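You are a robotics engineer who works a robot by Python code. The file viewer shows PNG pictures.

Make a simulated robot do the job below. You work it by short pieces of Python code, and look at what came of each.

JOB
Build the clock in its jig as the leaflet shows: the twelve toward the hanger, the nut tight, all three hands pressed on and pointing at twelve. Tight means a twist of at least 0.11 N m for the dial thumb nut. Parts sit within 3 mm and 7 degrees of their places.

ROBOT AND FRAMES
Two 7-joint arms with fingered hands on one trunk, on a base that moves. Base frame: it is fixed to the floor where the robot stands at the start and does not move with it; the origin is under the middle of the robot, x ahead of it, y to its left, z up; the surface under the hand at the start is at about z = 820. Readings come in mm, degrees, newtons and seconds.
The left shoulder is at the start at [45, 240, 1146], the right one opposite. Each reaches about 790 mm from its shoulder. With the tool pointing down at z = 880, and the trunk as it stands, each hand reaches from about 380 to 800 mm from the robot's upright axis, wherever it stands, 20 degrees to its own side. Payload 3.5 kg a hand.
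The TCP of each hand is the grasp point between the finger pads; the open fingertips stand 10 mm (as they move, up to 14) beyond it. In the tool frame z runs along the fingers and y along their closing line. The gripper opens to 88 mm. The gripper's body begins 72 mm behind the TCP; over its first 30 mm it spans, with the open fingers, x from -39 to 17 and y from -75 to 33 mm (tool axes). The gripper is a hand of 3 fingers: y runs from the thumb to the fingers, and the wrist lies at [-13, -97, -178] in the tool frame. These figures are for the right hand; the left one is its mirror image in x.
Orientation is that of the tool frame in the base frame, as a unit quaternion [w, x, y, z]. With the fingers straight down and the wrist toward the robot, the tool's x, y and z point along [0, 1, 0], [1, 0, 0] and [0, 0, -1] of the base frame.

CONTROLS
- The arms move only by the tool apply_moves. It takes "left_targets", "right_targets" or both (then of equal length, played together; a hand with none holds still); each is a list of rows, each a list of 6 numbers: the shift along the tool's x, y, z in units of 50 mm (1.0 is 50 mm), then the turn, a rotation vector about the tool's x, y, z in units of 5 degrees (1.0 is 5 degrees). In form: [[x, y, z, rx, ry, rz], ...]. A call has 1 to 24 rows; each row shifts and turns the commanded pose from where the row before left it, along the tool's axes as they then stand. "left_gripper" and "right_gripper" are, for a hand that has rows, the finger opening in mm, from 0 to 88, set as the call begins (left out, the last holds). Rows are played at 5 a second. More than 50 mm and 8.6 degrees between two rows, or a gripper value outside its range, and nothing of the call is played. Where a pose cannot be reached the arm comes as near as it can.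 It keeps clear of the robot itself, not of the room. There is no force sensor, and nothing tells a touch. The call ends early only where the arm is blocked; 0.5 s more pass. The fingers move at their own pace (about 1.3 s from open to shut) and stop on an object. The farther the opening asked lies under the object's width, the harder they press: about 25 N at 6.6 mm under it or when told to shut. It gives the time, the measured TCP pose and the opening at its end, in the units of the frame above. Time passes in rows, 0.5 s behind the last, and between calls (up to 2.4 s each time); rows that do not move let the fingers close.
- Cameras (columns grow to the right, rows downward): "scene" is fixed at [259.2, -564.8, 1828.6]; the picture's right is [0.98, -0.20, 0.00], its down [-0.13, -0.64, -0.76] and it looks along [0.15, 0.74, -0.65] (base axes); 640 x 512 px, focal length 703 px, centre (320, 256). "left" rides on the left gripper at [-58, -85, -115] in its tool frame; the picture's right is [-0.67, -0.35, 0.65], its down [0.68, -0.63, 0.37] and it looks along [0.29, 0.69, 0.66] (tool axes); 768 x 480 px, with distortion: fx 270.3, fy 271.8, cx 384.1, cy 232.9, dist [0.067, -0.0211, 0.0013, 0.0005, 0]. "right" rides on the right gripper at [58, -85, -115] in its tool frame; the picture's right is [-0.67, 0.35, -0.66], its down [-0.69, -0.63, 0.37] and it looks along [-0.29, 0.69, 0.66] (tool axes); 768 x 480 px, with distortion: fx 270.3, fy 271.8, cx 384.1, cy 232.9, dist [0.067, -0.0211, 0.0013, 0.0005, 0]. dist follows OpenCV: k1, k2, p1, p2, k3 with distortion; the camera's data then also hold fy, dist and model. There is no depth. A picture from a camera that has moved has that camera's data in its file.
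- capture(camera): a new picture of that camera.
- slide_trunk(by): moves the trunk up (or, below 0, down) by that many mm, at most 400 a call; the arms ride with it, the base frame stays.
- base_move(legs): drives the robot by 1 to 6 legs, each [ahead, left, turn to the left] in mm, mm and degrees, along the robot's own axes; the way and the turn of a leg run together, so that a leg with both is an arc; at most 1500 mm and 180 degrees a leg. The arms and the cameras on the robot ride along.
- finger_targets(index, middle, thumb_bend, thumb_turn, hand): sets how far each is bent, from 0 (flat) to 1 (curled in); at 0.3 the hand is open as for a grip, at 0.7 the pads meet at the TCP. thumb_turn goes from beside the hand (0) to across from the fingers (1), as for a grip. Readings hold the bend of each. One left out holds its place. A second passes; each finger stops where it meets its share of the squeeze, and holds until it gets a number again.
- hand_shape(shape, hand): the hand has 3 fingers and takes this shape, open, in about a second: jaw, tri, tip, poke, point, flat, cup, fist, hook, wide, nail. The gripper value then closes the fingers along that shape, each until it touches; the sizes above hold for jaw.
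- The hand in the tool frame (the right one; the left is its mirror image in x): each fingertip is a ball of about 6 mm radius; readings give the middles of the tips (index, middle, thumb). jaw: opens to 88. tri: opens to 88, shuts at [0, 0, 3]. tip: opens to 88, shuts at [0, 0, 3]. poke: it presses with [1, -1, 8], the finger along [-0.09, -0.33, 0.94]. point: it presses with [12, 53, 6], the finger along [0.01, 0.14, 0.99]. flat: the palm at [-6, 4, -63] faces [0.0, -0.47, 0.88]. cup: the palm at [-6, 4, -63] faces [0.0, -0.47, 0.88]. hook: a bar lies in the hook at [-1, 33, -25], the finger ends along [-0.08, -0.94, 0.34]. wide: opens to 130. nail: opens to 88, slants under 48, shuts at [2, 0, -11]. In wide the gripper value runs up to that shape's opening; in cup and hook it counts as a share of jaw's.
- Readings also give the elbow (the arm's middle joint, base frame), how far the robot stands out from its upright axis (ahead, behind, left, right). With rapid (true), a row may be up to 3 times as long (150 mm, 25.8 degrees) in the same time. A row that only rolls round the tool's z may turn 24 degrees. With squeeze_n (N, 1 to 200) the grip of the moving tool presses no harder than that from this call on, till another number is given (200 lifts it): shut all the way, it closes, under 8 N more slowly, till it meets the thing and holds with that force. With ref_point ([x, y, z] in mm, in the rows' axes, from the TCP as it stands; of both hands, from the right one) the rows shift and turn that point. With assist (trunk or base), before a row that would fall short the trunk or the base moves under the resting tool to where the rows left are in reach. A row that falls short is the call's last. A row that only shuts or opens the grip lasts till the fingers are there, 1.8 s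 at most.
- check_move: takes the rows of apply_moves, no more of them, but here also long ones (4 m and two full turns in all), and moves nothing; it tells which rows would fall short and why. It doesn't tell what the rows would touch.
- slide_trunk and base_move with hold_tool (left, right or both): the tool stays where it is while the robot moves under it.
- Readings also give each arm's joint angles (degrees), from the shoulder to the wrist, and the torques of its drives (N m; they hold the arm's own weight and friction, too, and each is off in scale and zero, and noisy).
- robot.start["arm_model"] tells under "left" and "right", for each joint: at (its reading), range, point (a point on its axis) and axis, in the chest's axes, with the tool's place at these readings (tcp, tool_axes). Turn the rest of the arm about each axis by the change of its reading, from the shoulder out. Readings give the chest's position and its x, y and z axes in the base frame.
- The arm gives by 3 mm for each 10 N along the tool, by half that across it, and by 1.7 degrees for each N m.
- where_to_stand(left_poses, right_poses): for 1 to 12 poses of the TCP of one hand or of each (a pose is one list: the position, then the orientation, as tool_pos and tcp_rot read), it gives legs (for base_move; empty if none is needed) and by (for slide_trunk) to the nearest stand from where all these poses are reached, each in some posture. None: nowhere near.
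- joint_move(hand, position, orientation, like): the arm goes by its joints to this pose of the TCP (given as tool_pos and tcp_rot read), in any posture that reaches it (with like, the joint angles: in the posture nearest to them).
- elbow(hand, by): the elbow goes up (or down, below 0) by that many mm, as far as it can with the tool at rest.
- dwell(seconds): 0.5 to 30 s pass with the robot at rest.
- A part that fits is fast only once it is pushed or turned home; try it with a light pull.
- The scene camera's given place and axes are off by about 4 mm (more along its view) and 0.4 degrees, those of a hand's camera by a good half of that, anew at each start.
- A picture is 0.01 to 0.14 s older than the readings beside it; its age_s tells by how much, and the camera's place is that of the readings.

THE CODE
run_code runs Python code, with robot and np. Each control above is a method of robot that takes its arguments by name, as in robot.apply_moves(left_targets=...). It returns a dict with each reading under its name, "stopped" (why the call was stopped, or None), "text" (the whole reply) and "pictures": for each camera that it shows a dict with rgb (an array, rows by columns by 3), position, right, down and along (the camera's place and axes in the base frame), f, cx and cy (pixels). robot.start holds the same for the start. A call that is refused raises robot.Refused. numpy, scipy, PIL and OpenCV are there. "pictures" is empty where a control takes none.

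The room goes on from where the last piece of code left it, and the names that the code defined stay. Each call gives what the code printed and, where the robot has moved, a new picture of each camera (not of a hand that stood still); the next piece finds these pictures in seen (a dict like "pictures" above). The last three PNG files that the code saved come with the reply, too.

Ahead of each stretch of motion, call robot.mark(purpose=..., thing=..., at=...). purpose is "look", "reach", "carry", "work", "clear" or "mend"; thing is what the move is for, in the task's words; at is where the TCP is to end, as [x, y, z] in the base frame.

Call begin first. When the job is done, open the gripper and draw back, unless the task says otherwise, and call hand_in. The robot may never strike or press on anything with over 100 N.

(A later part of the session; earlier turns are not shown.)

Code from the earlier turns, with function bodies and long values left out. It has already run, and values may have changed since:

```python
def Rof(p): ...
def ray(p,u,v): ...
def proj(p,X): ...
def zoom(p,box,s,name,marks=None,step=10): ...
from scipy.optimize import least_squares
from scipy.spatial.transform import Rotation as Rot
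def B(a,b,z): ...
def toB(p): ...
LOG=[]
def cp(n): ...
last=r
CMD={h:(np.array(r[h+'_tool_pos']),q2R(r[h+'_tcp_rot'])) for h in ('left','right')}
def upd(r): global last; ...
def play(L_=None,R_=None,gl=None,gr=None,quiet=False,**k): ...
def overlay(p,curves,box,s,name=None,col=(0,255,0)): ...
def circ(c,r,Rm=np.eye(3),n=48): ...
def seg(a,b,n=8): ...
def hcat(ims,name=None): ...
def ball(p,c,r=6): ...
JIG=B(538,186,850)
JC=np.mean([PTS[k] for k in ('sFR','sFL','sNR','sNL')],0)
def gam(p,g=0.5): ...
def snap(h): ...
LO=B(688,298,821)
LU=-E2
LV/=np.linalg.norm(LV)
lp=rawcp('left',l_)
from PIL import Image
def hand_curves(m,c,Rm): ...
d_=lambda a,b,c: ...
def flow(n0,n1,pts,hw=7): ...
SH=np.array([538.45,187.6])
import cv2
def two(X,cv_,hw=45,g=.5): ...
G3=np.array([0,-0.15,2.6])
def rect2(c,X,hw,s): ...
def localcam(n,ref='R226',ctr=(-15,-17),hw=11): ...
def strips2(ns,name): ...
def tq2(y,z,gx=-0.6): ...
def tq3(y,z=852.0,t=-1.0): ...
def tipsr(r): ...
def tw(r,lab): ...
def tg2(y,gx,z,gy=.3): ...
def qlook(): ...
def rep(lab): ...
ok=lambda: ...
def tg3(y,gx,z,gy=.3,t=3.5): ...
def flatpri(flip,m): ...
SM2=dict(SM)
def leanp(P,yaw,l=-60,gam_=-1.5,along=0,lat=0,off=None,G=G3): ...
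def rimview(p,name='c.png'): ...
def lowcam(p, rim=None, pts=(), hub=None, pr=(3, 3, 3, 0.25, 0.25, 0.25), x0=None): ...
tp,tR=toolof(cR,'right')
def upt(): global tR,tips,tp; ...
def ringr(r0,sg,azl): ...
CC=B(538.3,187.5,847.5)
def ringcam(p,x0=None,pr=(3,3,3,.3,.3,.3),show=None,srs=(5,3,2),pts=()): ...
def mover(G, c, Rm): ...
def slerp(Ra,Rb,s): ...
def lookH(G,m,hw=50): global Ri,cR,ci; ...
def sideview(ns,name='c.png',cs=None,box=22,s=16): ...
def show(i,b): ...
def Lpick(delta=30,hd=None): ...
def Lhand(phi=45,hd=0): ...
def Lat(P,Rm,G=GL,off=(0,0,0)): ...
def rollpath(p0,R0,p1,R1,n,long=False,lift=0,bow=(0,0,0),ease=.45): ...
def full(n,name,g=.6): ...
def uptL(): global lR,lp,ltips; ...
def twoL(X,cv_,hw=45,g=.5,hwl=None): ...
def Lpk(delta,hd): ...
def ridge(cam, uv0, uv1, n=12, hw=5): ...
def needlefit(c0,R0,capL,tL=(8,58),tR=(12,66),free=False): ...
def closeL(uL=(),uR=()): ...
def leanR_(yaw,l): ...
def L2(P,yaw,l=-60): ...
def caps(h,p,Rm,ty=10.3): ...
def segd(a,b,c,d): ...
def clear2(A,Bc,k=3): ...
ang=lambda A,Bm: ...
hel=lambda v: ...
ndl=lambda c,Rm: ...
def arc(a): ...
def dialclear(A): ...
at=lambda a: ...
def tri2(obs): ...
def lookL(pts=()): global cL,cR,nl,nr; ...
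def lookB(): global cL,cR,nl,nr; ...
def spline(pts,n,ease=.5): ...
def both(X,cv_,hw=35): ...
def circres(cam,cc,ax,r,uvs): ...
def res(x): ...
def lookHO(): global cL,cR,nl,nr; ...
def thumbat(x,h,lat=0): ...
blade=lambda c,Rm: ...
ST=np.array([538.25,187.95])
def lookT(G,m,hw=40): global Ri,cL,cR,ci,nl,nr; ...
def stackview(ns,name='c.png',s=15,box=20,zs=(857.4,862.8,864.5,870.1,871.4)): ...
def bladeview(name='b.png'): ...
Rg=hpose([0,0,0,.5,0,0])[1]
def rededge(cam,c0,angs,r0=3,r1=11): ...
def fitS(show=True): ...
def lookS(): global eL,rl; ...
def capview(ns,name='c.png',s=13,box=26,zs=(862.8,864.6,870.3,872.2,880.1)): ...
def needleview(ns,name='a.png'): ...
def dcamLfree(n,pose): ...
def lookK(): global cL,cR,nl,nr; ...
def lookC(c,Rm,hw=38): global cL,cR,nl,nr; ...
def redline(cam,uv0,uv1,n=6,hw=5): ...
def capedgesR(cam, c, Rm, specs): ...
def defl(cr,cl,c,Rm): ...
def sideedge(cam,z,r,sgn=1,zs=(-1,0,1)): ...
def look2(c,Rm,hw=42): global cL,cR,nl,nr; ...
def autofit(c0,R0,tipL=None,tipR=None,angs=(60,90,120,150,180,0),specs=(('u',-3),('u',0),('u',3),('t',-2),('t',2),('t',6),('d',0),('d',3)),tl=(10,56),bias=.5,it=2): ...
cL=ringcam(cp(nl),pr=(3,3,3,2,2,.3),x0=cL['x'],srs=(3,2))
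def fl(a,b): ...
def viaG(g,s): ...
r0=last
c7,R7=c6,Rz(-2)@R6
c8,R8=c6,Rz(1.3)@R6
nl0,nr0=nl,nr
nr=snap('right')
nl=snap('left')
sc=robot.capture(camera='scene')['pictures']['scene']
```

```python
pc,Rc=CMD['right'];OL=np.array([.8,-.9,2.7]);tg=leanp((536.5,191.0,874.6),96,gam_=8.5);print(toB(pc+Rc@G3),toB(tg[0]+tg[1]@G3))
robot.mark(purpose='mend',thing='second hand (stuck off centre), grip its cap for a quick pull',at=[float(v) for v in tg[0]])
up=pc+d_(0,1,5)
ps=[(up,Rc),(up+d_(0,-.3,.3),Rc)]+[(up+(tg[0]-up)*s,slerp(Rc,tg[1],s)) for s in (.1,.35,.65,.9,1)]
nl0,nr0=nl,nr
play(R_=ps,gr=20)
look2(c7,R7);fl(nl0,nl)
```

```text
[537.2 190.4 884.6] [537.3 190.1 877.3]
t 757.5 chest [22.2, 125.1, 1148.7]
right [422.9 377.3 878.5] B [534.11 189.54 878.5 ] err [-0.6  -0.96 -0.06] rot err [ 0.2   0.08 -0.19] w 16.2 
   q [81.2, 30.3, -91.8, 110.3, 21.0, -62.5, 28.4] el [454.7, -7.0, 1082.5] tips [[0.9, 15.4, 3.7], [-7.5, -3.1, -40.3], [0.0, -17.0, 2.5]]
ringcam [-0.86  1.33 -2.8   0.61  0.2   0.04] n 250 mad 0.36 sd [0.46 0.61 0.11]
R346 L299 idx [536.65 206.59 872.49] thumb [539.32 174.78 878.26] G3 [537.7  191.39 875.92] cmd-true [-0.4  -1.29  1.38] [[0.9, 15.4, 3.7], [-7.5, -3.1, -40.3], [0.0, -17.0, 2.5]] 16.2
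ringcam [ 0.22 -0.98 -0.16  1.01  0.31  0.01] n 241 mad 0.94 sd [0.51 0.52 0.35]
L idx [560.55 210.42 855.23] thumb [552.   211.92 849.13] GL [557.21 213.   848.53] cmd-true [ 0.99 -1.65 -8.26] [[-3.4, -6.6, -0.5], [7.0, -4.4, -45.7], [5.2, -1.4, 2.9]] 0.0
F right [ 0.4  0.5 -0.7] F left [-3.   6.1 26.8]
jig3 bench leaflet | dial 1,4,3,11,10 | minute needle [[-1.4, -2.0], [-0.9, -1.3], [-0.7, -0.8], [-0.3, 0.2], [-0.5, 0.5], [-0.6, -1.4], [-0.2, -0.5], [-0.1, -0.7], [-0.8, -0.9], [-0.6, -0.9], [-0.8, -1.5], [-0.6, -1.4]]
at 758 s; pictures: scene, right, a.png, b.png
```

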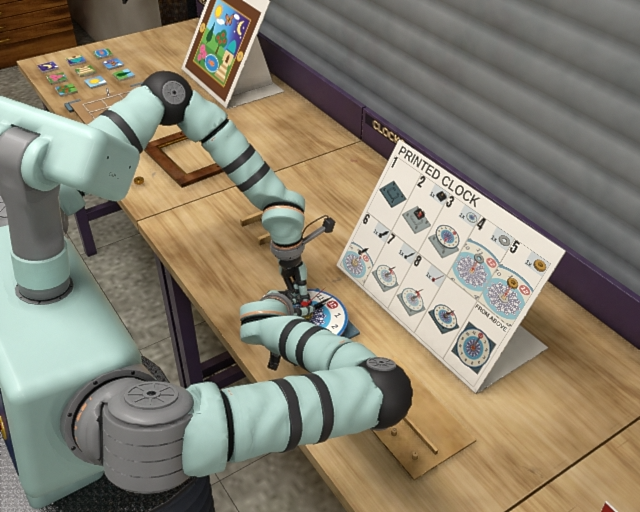

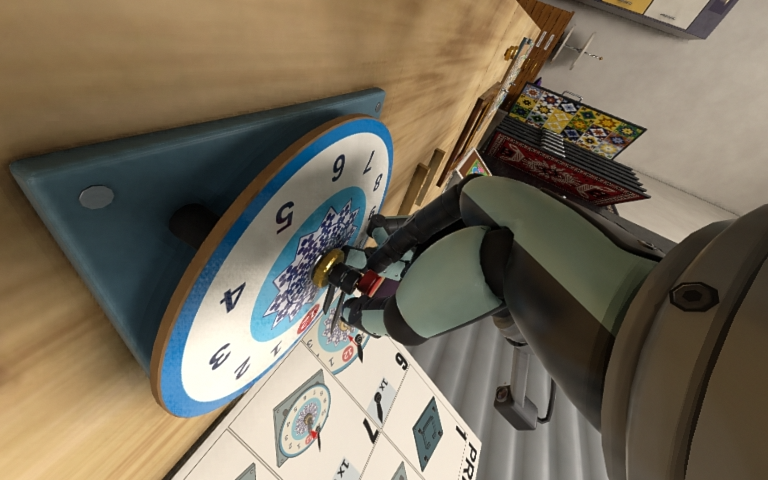

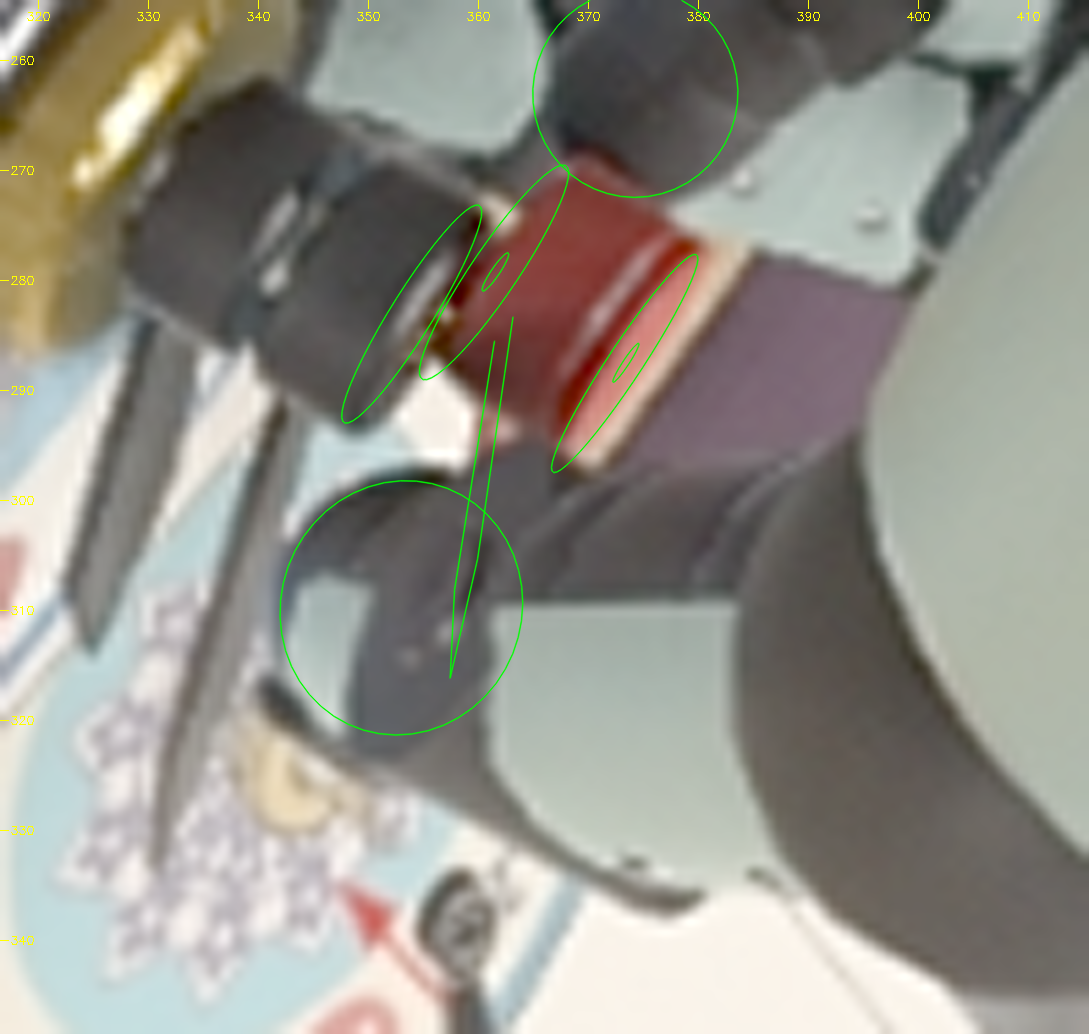

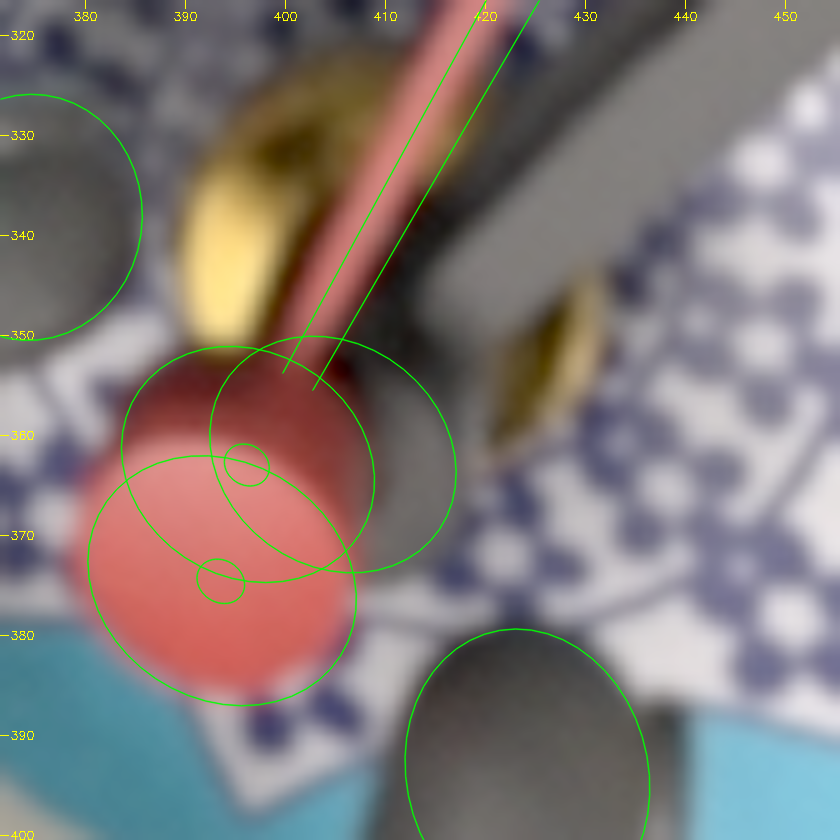

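```python
c9,R9_=autofit(c8+d_(0,.6,.3),R8,angs=(0,30,60,90,120,150,180,210),specs=(('u',-3),('u',0),('u',3),('t',-4),('t',-2),('t',2),('t',5),('d',-3)))
print('pin in hub frame',((np.array([B(*ST,877.8),B(*ST,872.5)])-c9)@R9_).round(1))
two(B(*ST,876)+d_(8,0,0),hand_curves(SM2,c9,R9_)+[circ(B(*ST,870.3),6.1)],hw=36)
Bl=caps('left',lp-[0,0,2],lR,5)
for dz in (0,5,10,15,20):print(dz,clear2(Bl,ndl(c9+[0,0,dz],R9_),2),'|',clear2(Bl,caps('right',tp+d_(-1.5,0,dz),tR,10),2))
```

```text
foot [535.9  191.72 873.15] heading 18.6 blade rise 0.1 axis [ 0.02 -0.06  1.  ] 
  sd [0.2 0.1 0.2 2.2 1.8 0.4] res [ 0.5  0.7 -0.1 -0.2 -0.2  0.3  0.7  0.7 -0.1 -0.3  0.1  0.5  0.   0.  -0.2  0.4 -0.2  0.2 -0.2 -0.1 -0.1  0.1  3.5  0.1]
pin in hub frame [[ 1.  -4.   4.9]
 [ 1.  -4.4 -0.4]]
0 t2-needle 6.3 t1-needle 9.3 | t1-it 11.5 t2-it 11.5
5 t1-needle 7.2 t2-needle 7.5 | t1-it 9.9 t2-it 12.2
10 t1-needle 6.0 t2-needle 8.6 | t1-it 9.1 t2-it 12.9
15 t1-needle 6.0 t2-needle 10.5 | t1-it 9.1 t2-it 14.2
20 t1-needle 7.1 t2-needle 13.4 | t1-it 10.0 t1-i2 15.6
at 758 s; pictures: a.png, b.png
```

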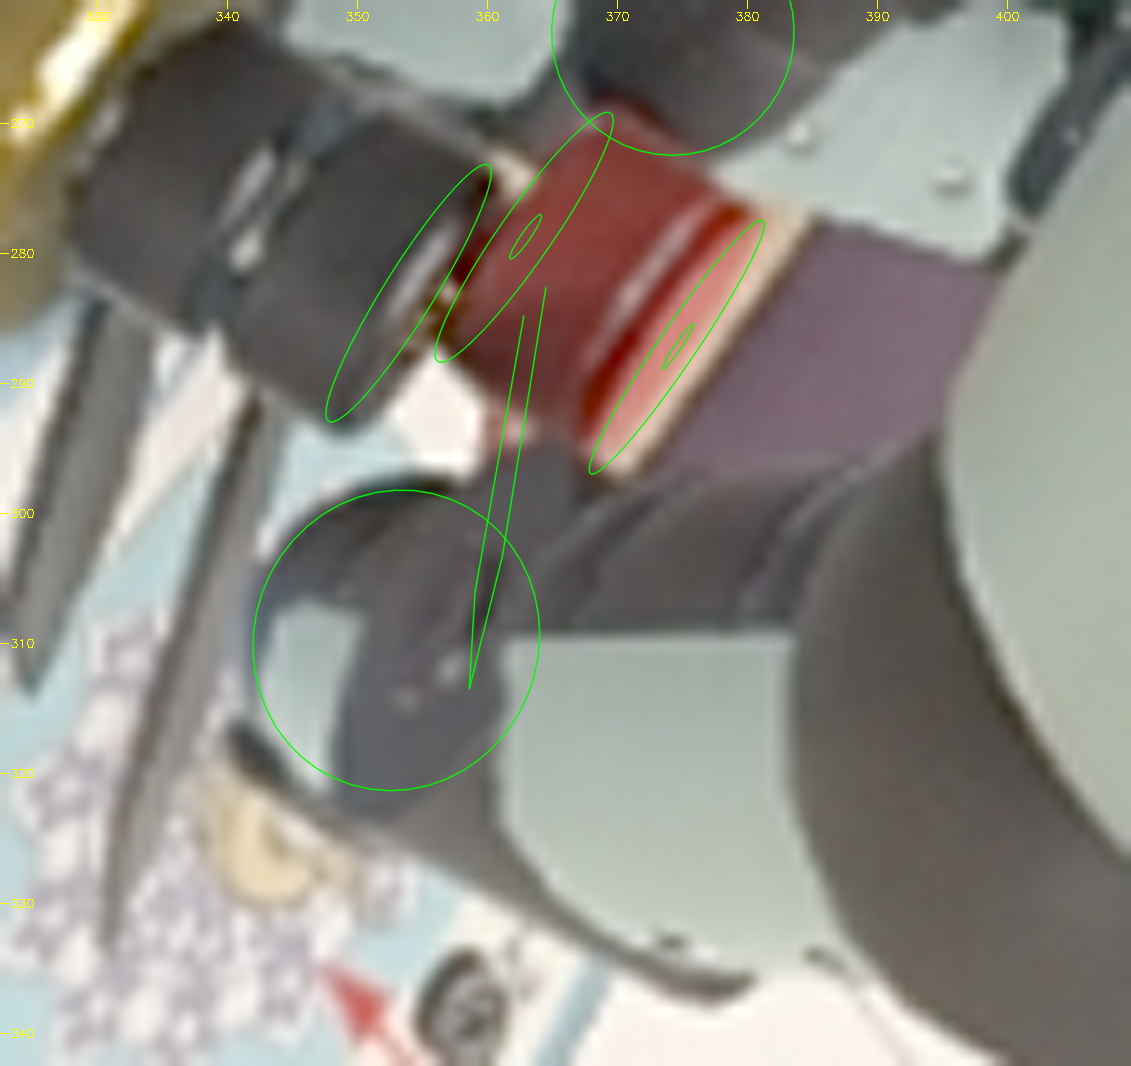

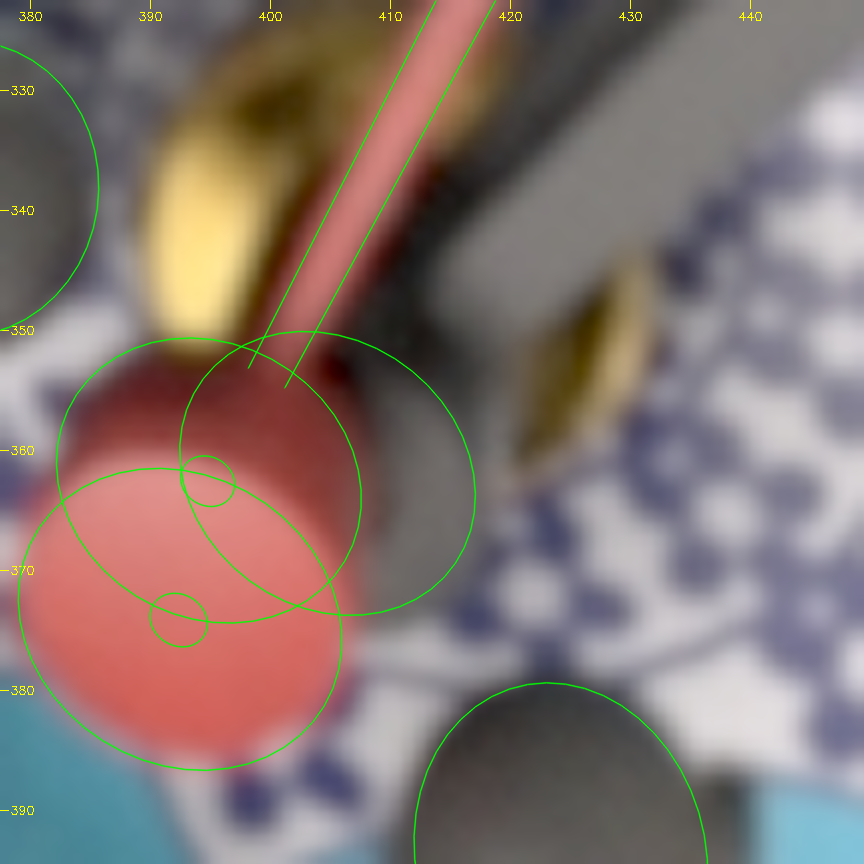

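```python
pc,Rc=CMD['right'];pl,Rl=CMD['left'];nl0,nr0=nl,nr;r0=last;pg=pc+d_(-1.2,.6,-.5)
play(R_=[(pg,Rc)],L_=[(pl+d_(0,0,-1.5),Rl)],quiet=True)
robot.mark(purpose='mend',thing='second hand (stuck off centre), pull it off the pin',at=[float(v) for v in pg+[0,0,15]])
play(R_=[(pg,Rc)]*3+[(pg+[0,0,z],Rc) for z in (6,12.5,15)],L_=[(pl+d_(0,0,-z),Rl) for z in (2.5,3.5,4)],gr=0,squeeze_n=22)
look2(c9,R9_,hw=48);fl(nl0,nl)
```

```text
t 763.0 chest [22.4, 125.4, 1148.7]
left [434.2 411.8 852.4] B [557.61 217.22 852.4 ] err [-2.03  3.4  14.4 ] rot err [-0.21 -0.42 -0.21] w 0.0 
   q [113.5, 43.2, -130.4, 95.1, -67.1, 40.9, -53.0] el [217.8, 544.6, 1251.3] tips [[-3.4, -7.6, -1.3], [7.3, -4.7, -44.5], [5.1, -6.5, 3.7]]
right [419.8 373.6 885.3] B [529.84 187.29 885.3 ] err [-2.36 -4.76 -7.76] rot err [-0.76  0.48 -0.17] w 3.2 
   q [82.2, 31.0, -91.4, 112.0, 23.8, -63.7, 28.0] el [455.3, -9.2, 1087.8] tips [[2.7, 2.7, 2.2], [-7.1, -1.9, -50.1], [0.0, -1.6, -0.1]]
ringcam [-1.89  0.93 -4.09  0.74 -1.13  0.05] n 76 mad 1.22 sd [0.54 0.66 0.46]
R347 L300 idx [529.81 191.3  881.01] thumb [529.52 187.54 885.11] G3 [531.73 189.   883.57] cmd-true [4.37 1.7  8.23] [[2.7, 2.7, 2.2], [-7.1, -1.9, -50.1], [0.0, -1.6, -0.1]] 3.2
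ringcam [ -6.08 -16.09  -2.43   8.24   1.76   0.02] n 229 mad 0.96 sd [0.48 0.58 0.36]
L idx [559.14 214.54 852.72] thumb [550.77 212.45 847.82] GL [556.   218.13 845.01] cmd-true [ 2.2  -6.77 -8.74] [[-3.4, -7.6, -1.3], [7.3, -4.7, -44.5], [5.1, -6.5, 3.7]] 0.0
F right [ -6.7  -6.7 -22.5] F left [ 1.6  9.9 40.7]
jig3 bench leaflet | dial 1,4,3,11,10 | minute needle [[-4.9, 5.6], [15.4, -12.4], [-0.5, 5.6], [-10.7, 12.3], [160.1, 147.6], [-3.2, 18.2], [16.9, 53.7], [-15.4, -2.8], [-56.7, 77.7], [3.6, 4.6], [6.3, 4.8], [-127.5, 160.8]]
at 763 s; pictures: scene, right, a.png, b.png
```

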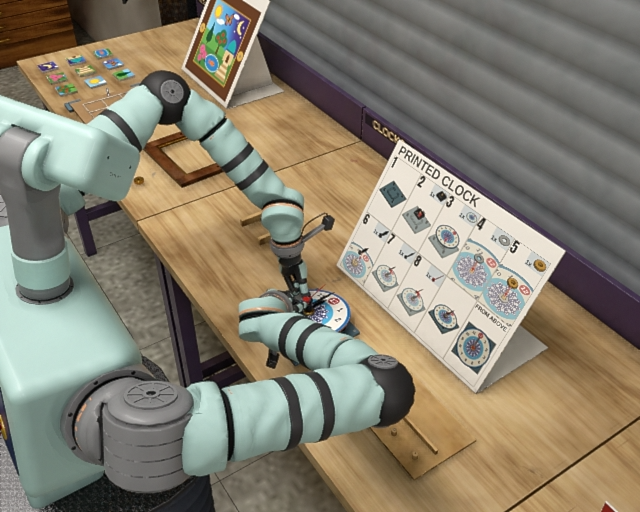

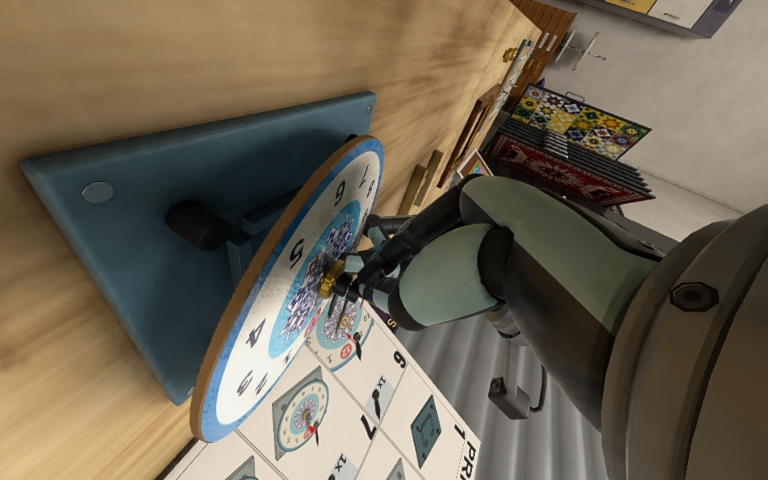

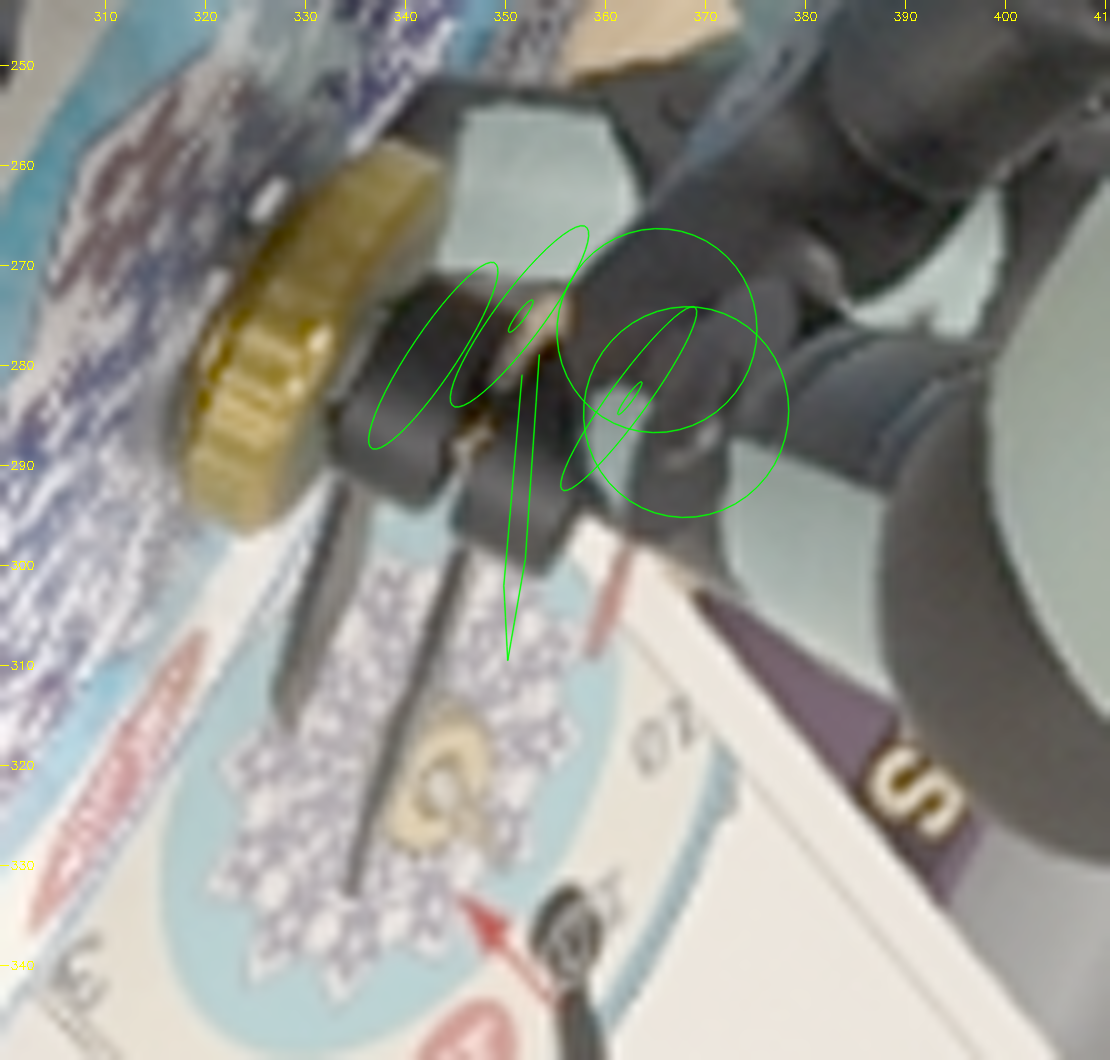

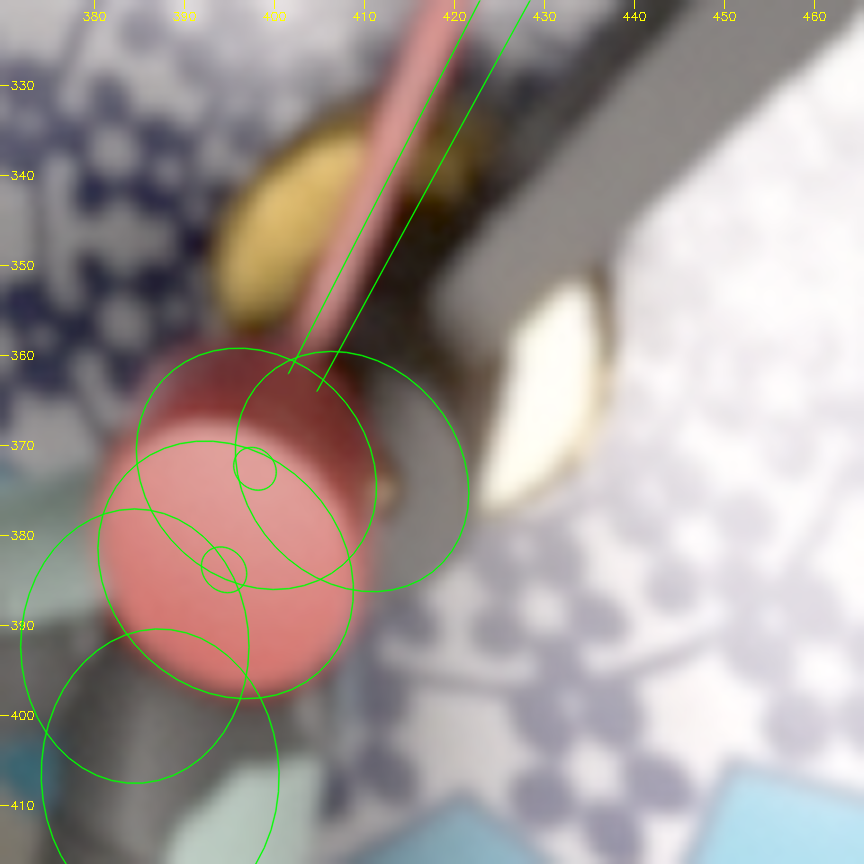

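```python
nr=snap('right');nl=snap('left');cR=ringcam(cp(nr),pr=(9,9,9,6,6,.3),srs=(14,8,5,3,2));cL=ringcam(cp(nl),pr=(9,9,9,6,6,.3),srs=(14,8,5,3,2))
Image.fromarray(zoom(gam(cp(nr),.6),(0,60,520,480),3,None,step=50)).save('a.png')
Image.fromarray(hcat([zoom(gam(cp(nr),.5),(300,235,410,345),7,None),zoom(gam(cp(nl),.6),(350,310,460,420),7,None)])).save('b.png')
```

```text
ringcam [-3.78  1.87 -1.59 -0.55  0.28  0.01] n 79 mad 1.08 sd [0.6  0.68 0.39]
ringcam [ -6.   -16.87  -2.66   8.7    2.16   0.01] n 229 mad 0.95 sd [0.48 0.59 0.36]
at 763 s; pictures: a.png, b.png
```

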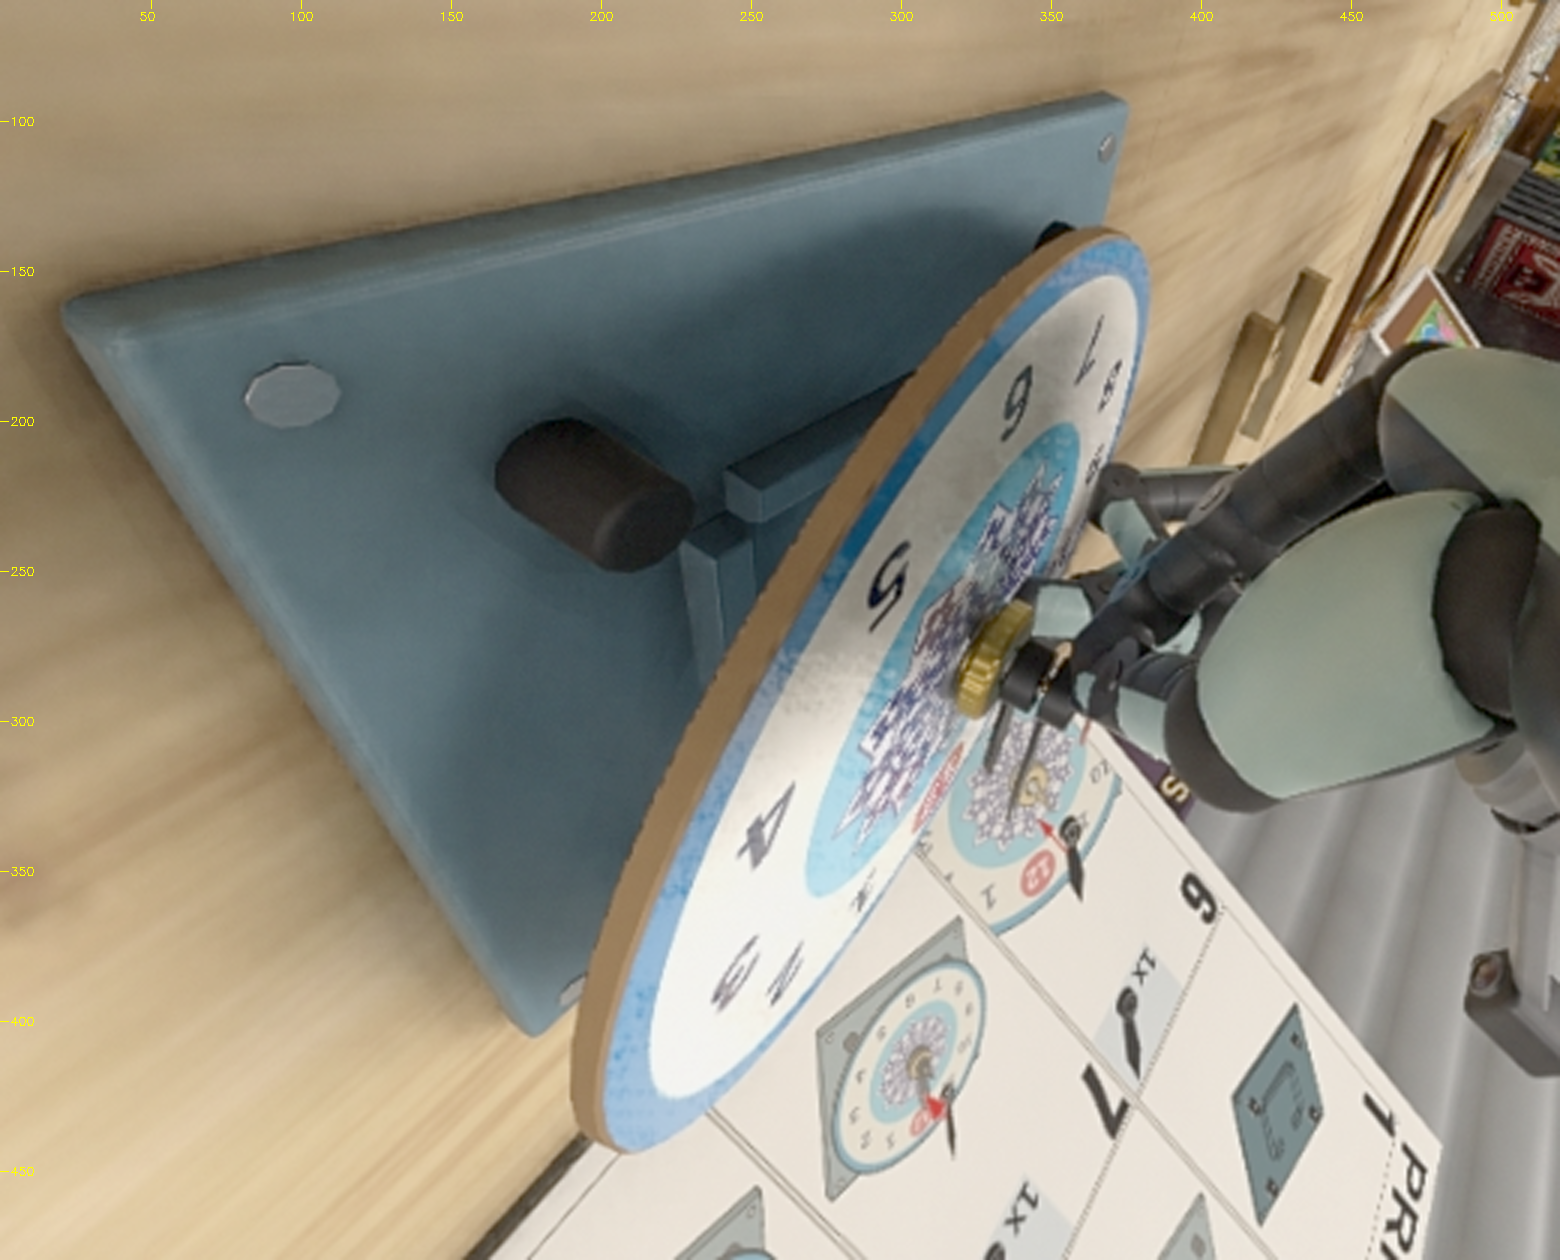

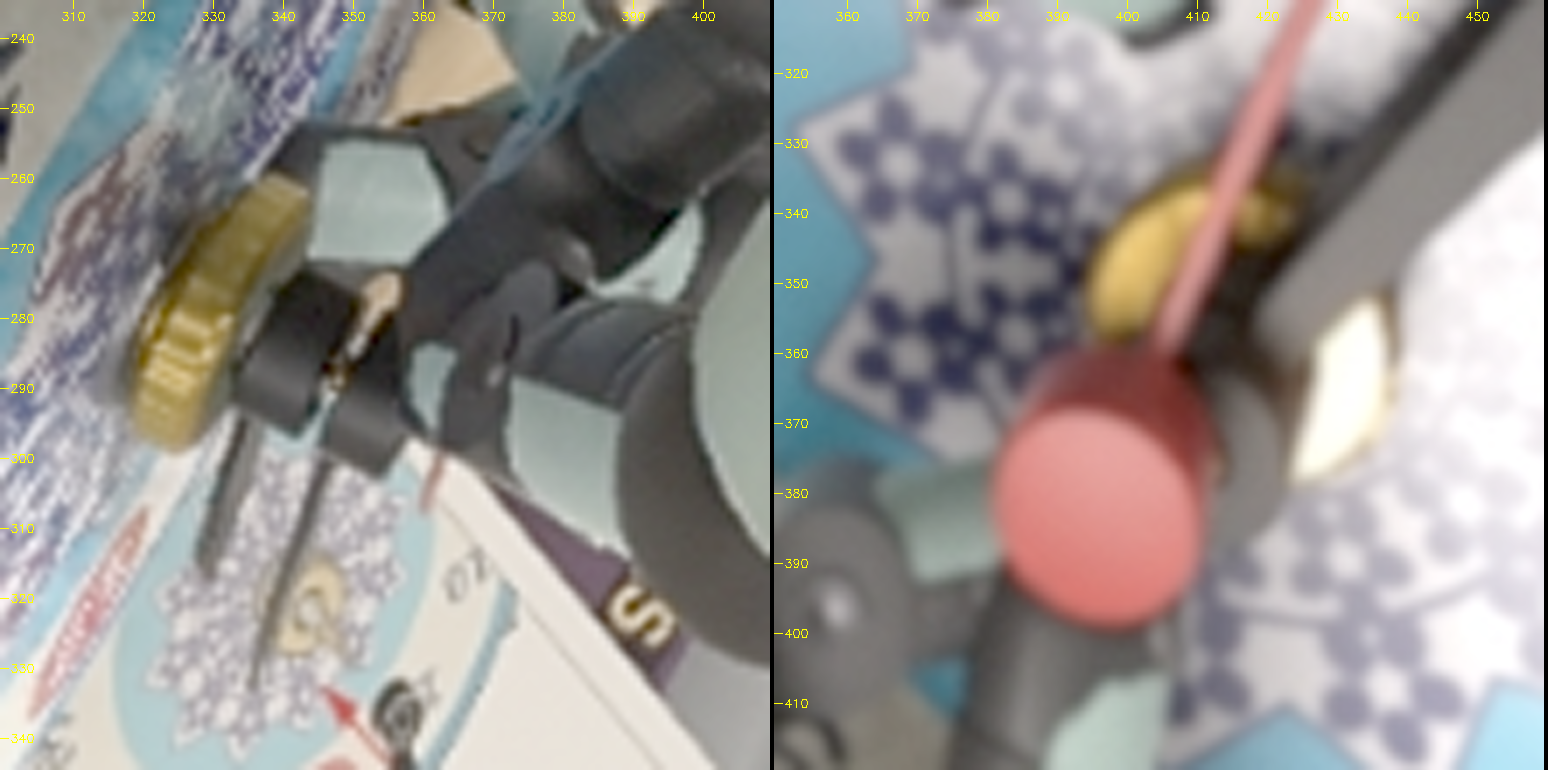

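```python
xb=np.array([0.1,-1.8,-0.3,1.35,.36,0.02])
def mkc(p,x):
    q=dict(p);q['position']=p['position']+d_(*x[:3]);q['right'],q['down'],q['along']=Rof(p)@Rot.from_rotvec(np.radians(x[3:6])).as_matrix().T;return q
ct=mkc(cp(nl),xb);Rk=Rof(ct).T@Rof(cL);true=lambda P:ct['position']+Rk@(P-cL['position'])
print('tilt',toB(np.degrees(Rot.from_matrix(Rk).as_rotvec())))
for n_,P in (('dial centre',B(*SH,847.5)),('mov -e2 bottom',B(SH[0],SH[1]-28,826.5)),('mov +e2 bottom',B(SH[0],SH[1]+28,826.5)),('post line',B(SH[0],SH[1]+50,843.7)),('cap',c9)):print(n_,toB(true(P)-P).round(1))
# right camera: start from the same clock pose
rt_=mkc(cp(nr),[-.3,1.2,-3.5,.8,.3,0]);pos=cL['position']+Rk.T@(rt_['position']-ct['position'])
x0=np.r_[toB(pos-cp(nr)['position']),np.degrees((Rot.from_matrix(Rk.T)*Rot.from_rotvec(np.radians([.8,.3,0]))).as_rotvec())];print(x0)
cR=ringcam(cp(nr),x0=x0,pr=(30,30,30,12,12,.5),srs=(8,5,3,2));upt();uptL()
two(B(*ST,876)+d_(8,0,0),hand_curves(SM2,c9,R9_)+[circ(B(*ST,870.3),6.1),circ(B(*ST,864.65),6.1),circ(B(*ST,862.8),6.1)],hw=42)
Image.fromarray(overlay(gam(cL,.6),hand_curves(SM2,c9,R9_)[:1]+[ball(cL,ltips[k],5.5) for k in (0,2)]+[seg(B(*ST,865.4),B(*ST,865.4)+Rg[:,0]*66)],(340,220,540,430),5)).save('c.png')
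```

```text
tilt [-7.49  1.11  0.01]
dial centre [ 3.4 -3.2  9.3]
mov -e2 bottom [ 3.  -5.7 13.1]
mov +e2 bottom [ 3.  -6.1  5.9]
post line [ 3.3 -4.1  2.8]
cap [3.9 0.1 8.6]
[ -4.52  -0.98 -27.08   8.15   2.1   -0.01]
ringcam [ -4.88  -1.67 -29.81   8.75   1.77   0.  ] n 208 mad 0.27 sd [0.82 1.12 0.12]
R348 L301 idx [526.88 190.91 870.44] thumb [526.57 186.58 873.93] G3 [528.79 188.25 872.64] cmd-true [ 7.31  2.45 19.16] [[2.7, 2.7, 2.2], [-7.1, -1.9, -50.1], [0.0, -1.6, -0.1]] 3.2
L idx [558.88 215.1  852.48] thumb [550.5  213.04 847.58] GL [555.72 218.75 844.8 ] cmd-true [ 2.48 -7.4  -8.54] [[-3.4, -7.6, -1.3], [7.3, -4.7, -44.5], [5.1, -6.5, 3.7]] 0.0
at 763 s; pictures: a.png, b.png, c.png
```

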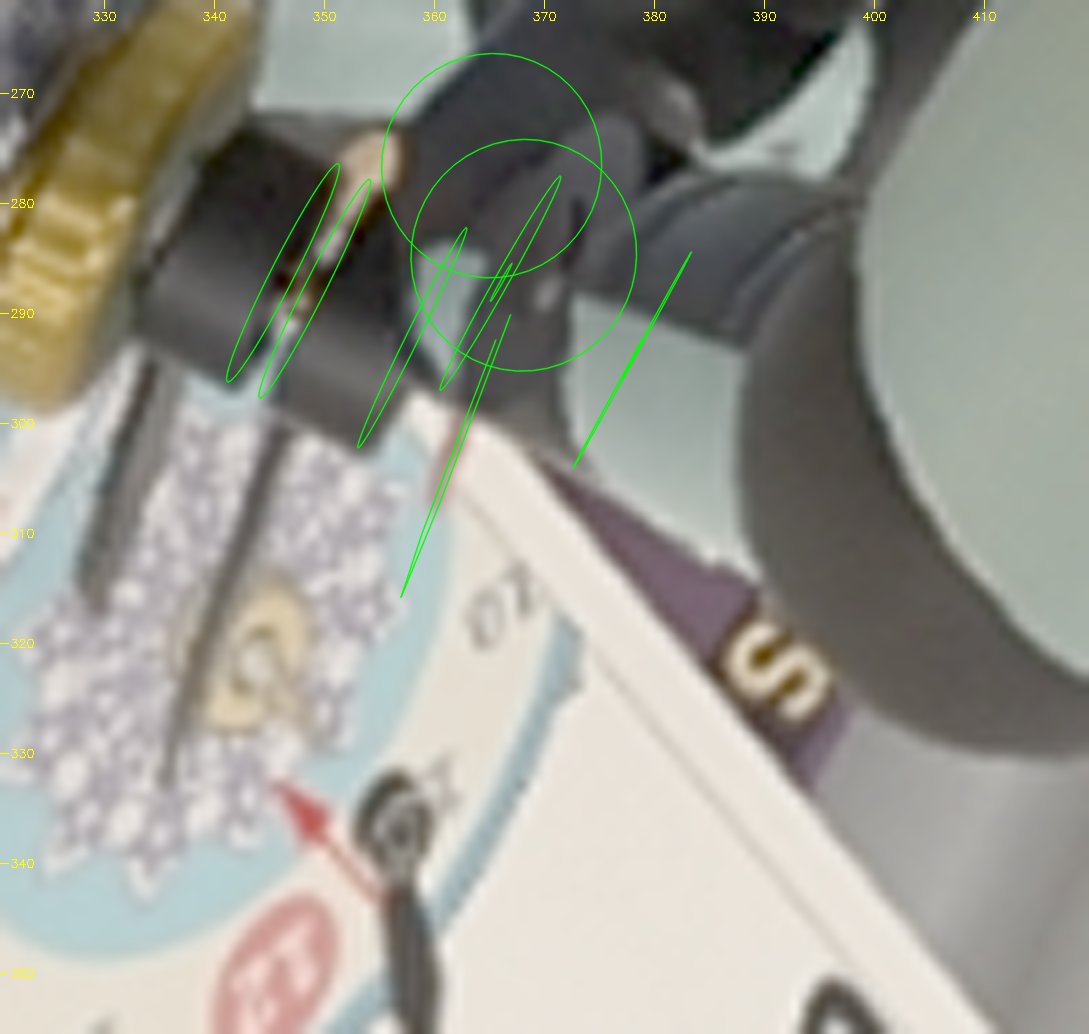

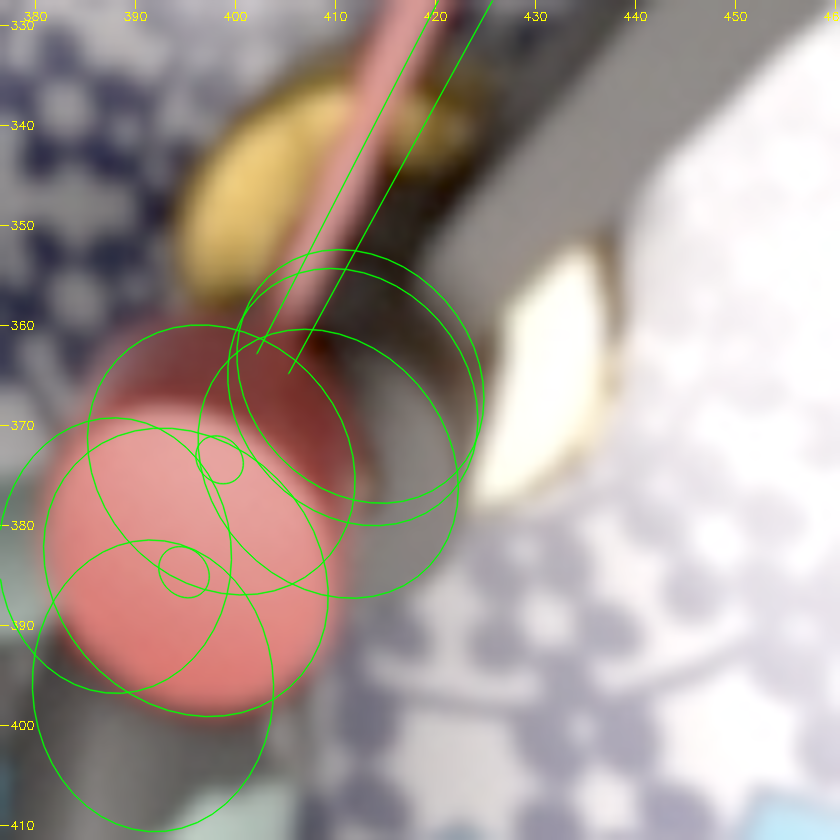

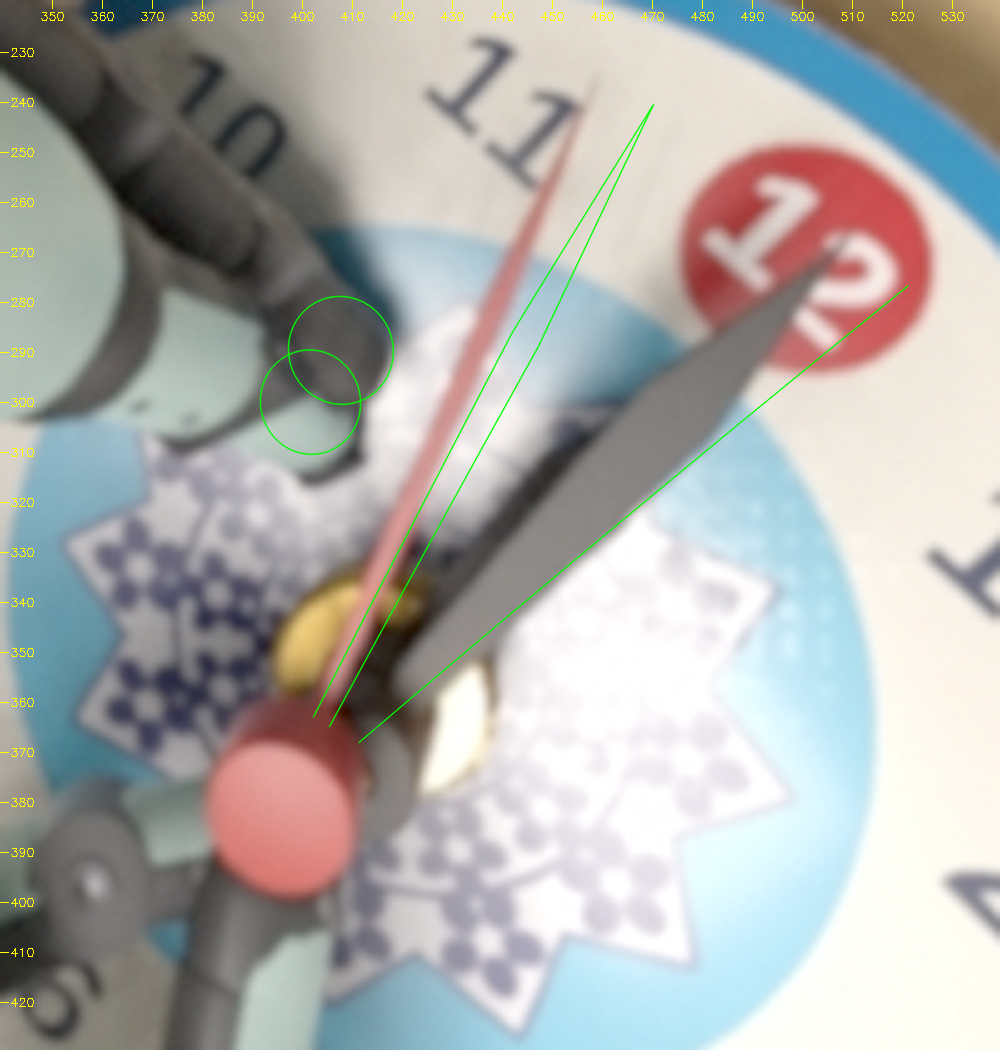

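```python
print(JC,JIG if np.size(JIG)<30 else np.shape(JIG),SH,ST,CC)
def anchor(n0,q0,n1,polys,x0=None,show=None):
    a=cv2.cvtColor(cp(n0)['rgb'],cv2.COLOR_RGB2GRAY);b=cv2.cvtColor(cp(n1)['rgb'],cv2.COLOR_RGB2GRAY)
    cl=cv2.createCLAHE(3,(8,8));a,b=cl.apply(a),cl.apply(b);X=[];U0=[]
    for poly,pl_ in polys:
        m=np.zeros_like(a);cv2.fillPoly(m,[np.int32(poly)],255);f=cv2.goodFeaturesToTrack(a,80,.02,7,mask=m)
        for u,v in f[:,0]:
            o,d=ray(q0,u,v);X.append(o+d*((pl_[0]-o)@pl_[1])/(d@pl_[1]));U0.append((u,v))
    X=np.array(X);U0=np.float32(U0);x=np.array(q0['x'] if x0 is None else x0,float)
    for it in range(3):
        g=np.float32(proj(mkc(cp(n1),x),X));U,st,er=cv2.calcOpticalFlowPyrLK(a,b,U0.reshape(-1,1,2),g.reshape(-1,1,2).copy(),winSize=(17,17),maxLevel=1 if it==0 else 0,flags=cv2.OPTFLOW_USE_INITIAL_FLOW);U=U.reshape(-1,2);ok=st[:,0]>0
        s=least_squares(lambda x:np.r_[((proj(mkc(cp(n1),x),X[ok])-U[ok])/.4).ravel(),(x-q0['x'])/[6,6,6,2,2,2]],x,loss='cauchy');x=s.x
    e=np.linalg.norm(proj(mkc(cp(n1),x),X[ok])-U[ok],axis=1);print('anchor',x.round(2),'n',ok.sum(),'inl',(e<.8).sum(),'med %.2f'%np.median(e))
    q=mkc(cp(n1),x);q['x']=x
    if show:Image.fromarray(zoom(gam(q,.7),(0,0,768,480),2,None,marks=U[ok][e<.8],step=50)).save(show)
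    return q
qR0=ringcam(cp('R346'),pr=(3,3,3,2,2,.3),srs=(8,5,3,2,2));qL0=ringcam(cp('L299'),pr=(3,3,3,2,2,.3),srs=(8,5,3,2,2))
Image.fromarray(zoom(gam(qR0,.7),(0,0,768,480),2,None,step=50)).save('a.png');Image.fromarray(zoom(gam(qL0,.7),(0,0,768,480),2,None,step=50)).save('b.png')
print(toB(LO),toB(LU),toB(LV))
```

```text
[427.69 376.09 829.34] [427.84 375.49 850.  ] [538.45 187.6 ] [538.25 187.95] [427.55 376.99 847.5 ]
ringcam [-0.86  1.33 -2.8   0.61  0.2   0.04] n 250 mad 0.36 sd [0.46 0.61 0.11]
ringcam [ 0.21 -0.98 -0.15  1.01  0.31  0.01] n 241 mad 0.94 sd [0.51 0.52 0.35]
[688. 298. 821.] [ 0. -1. -0.] [-0.45  0.   -0.89]
at 763 s; pictures: a.png, b.png
```

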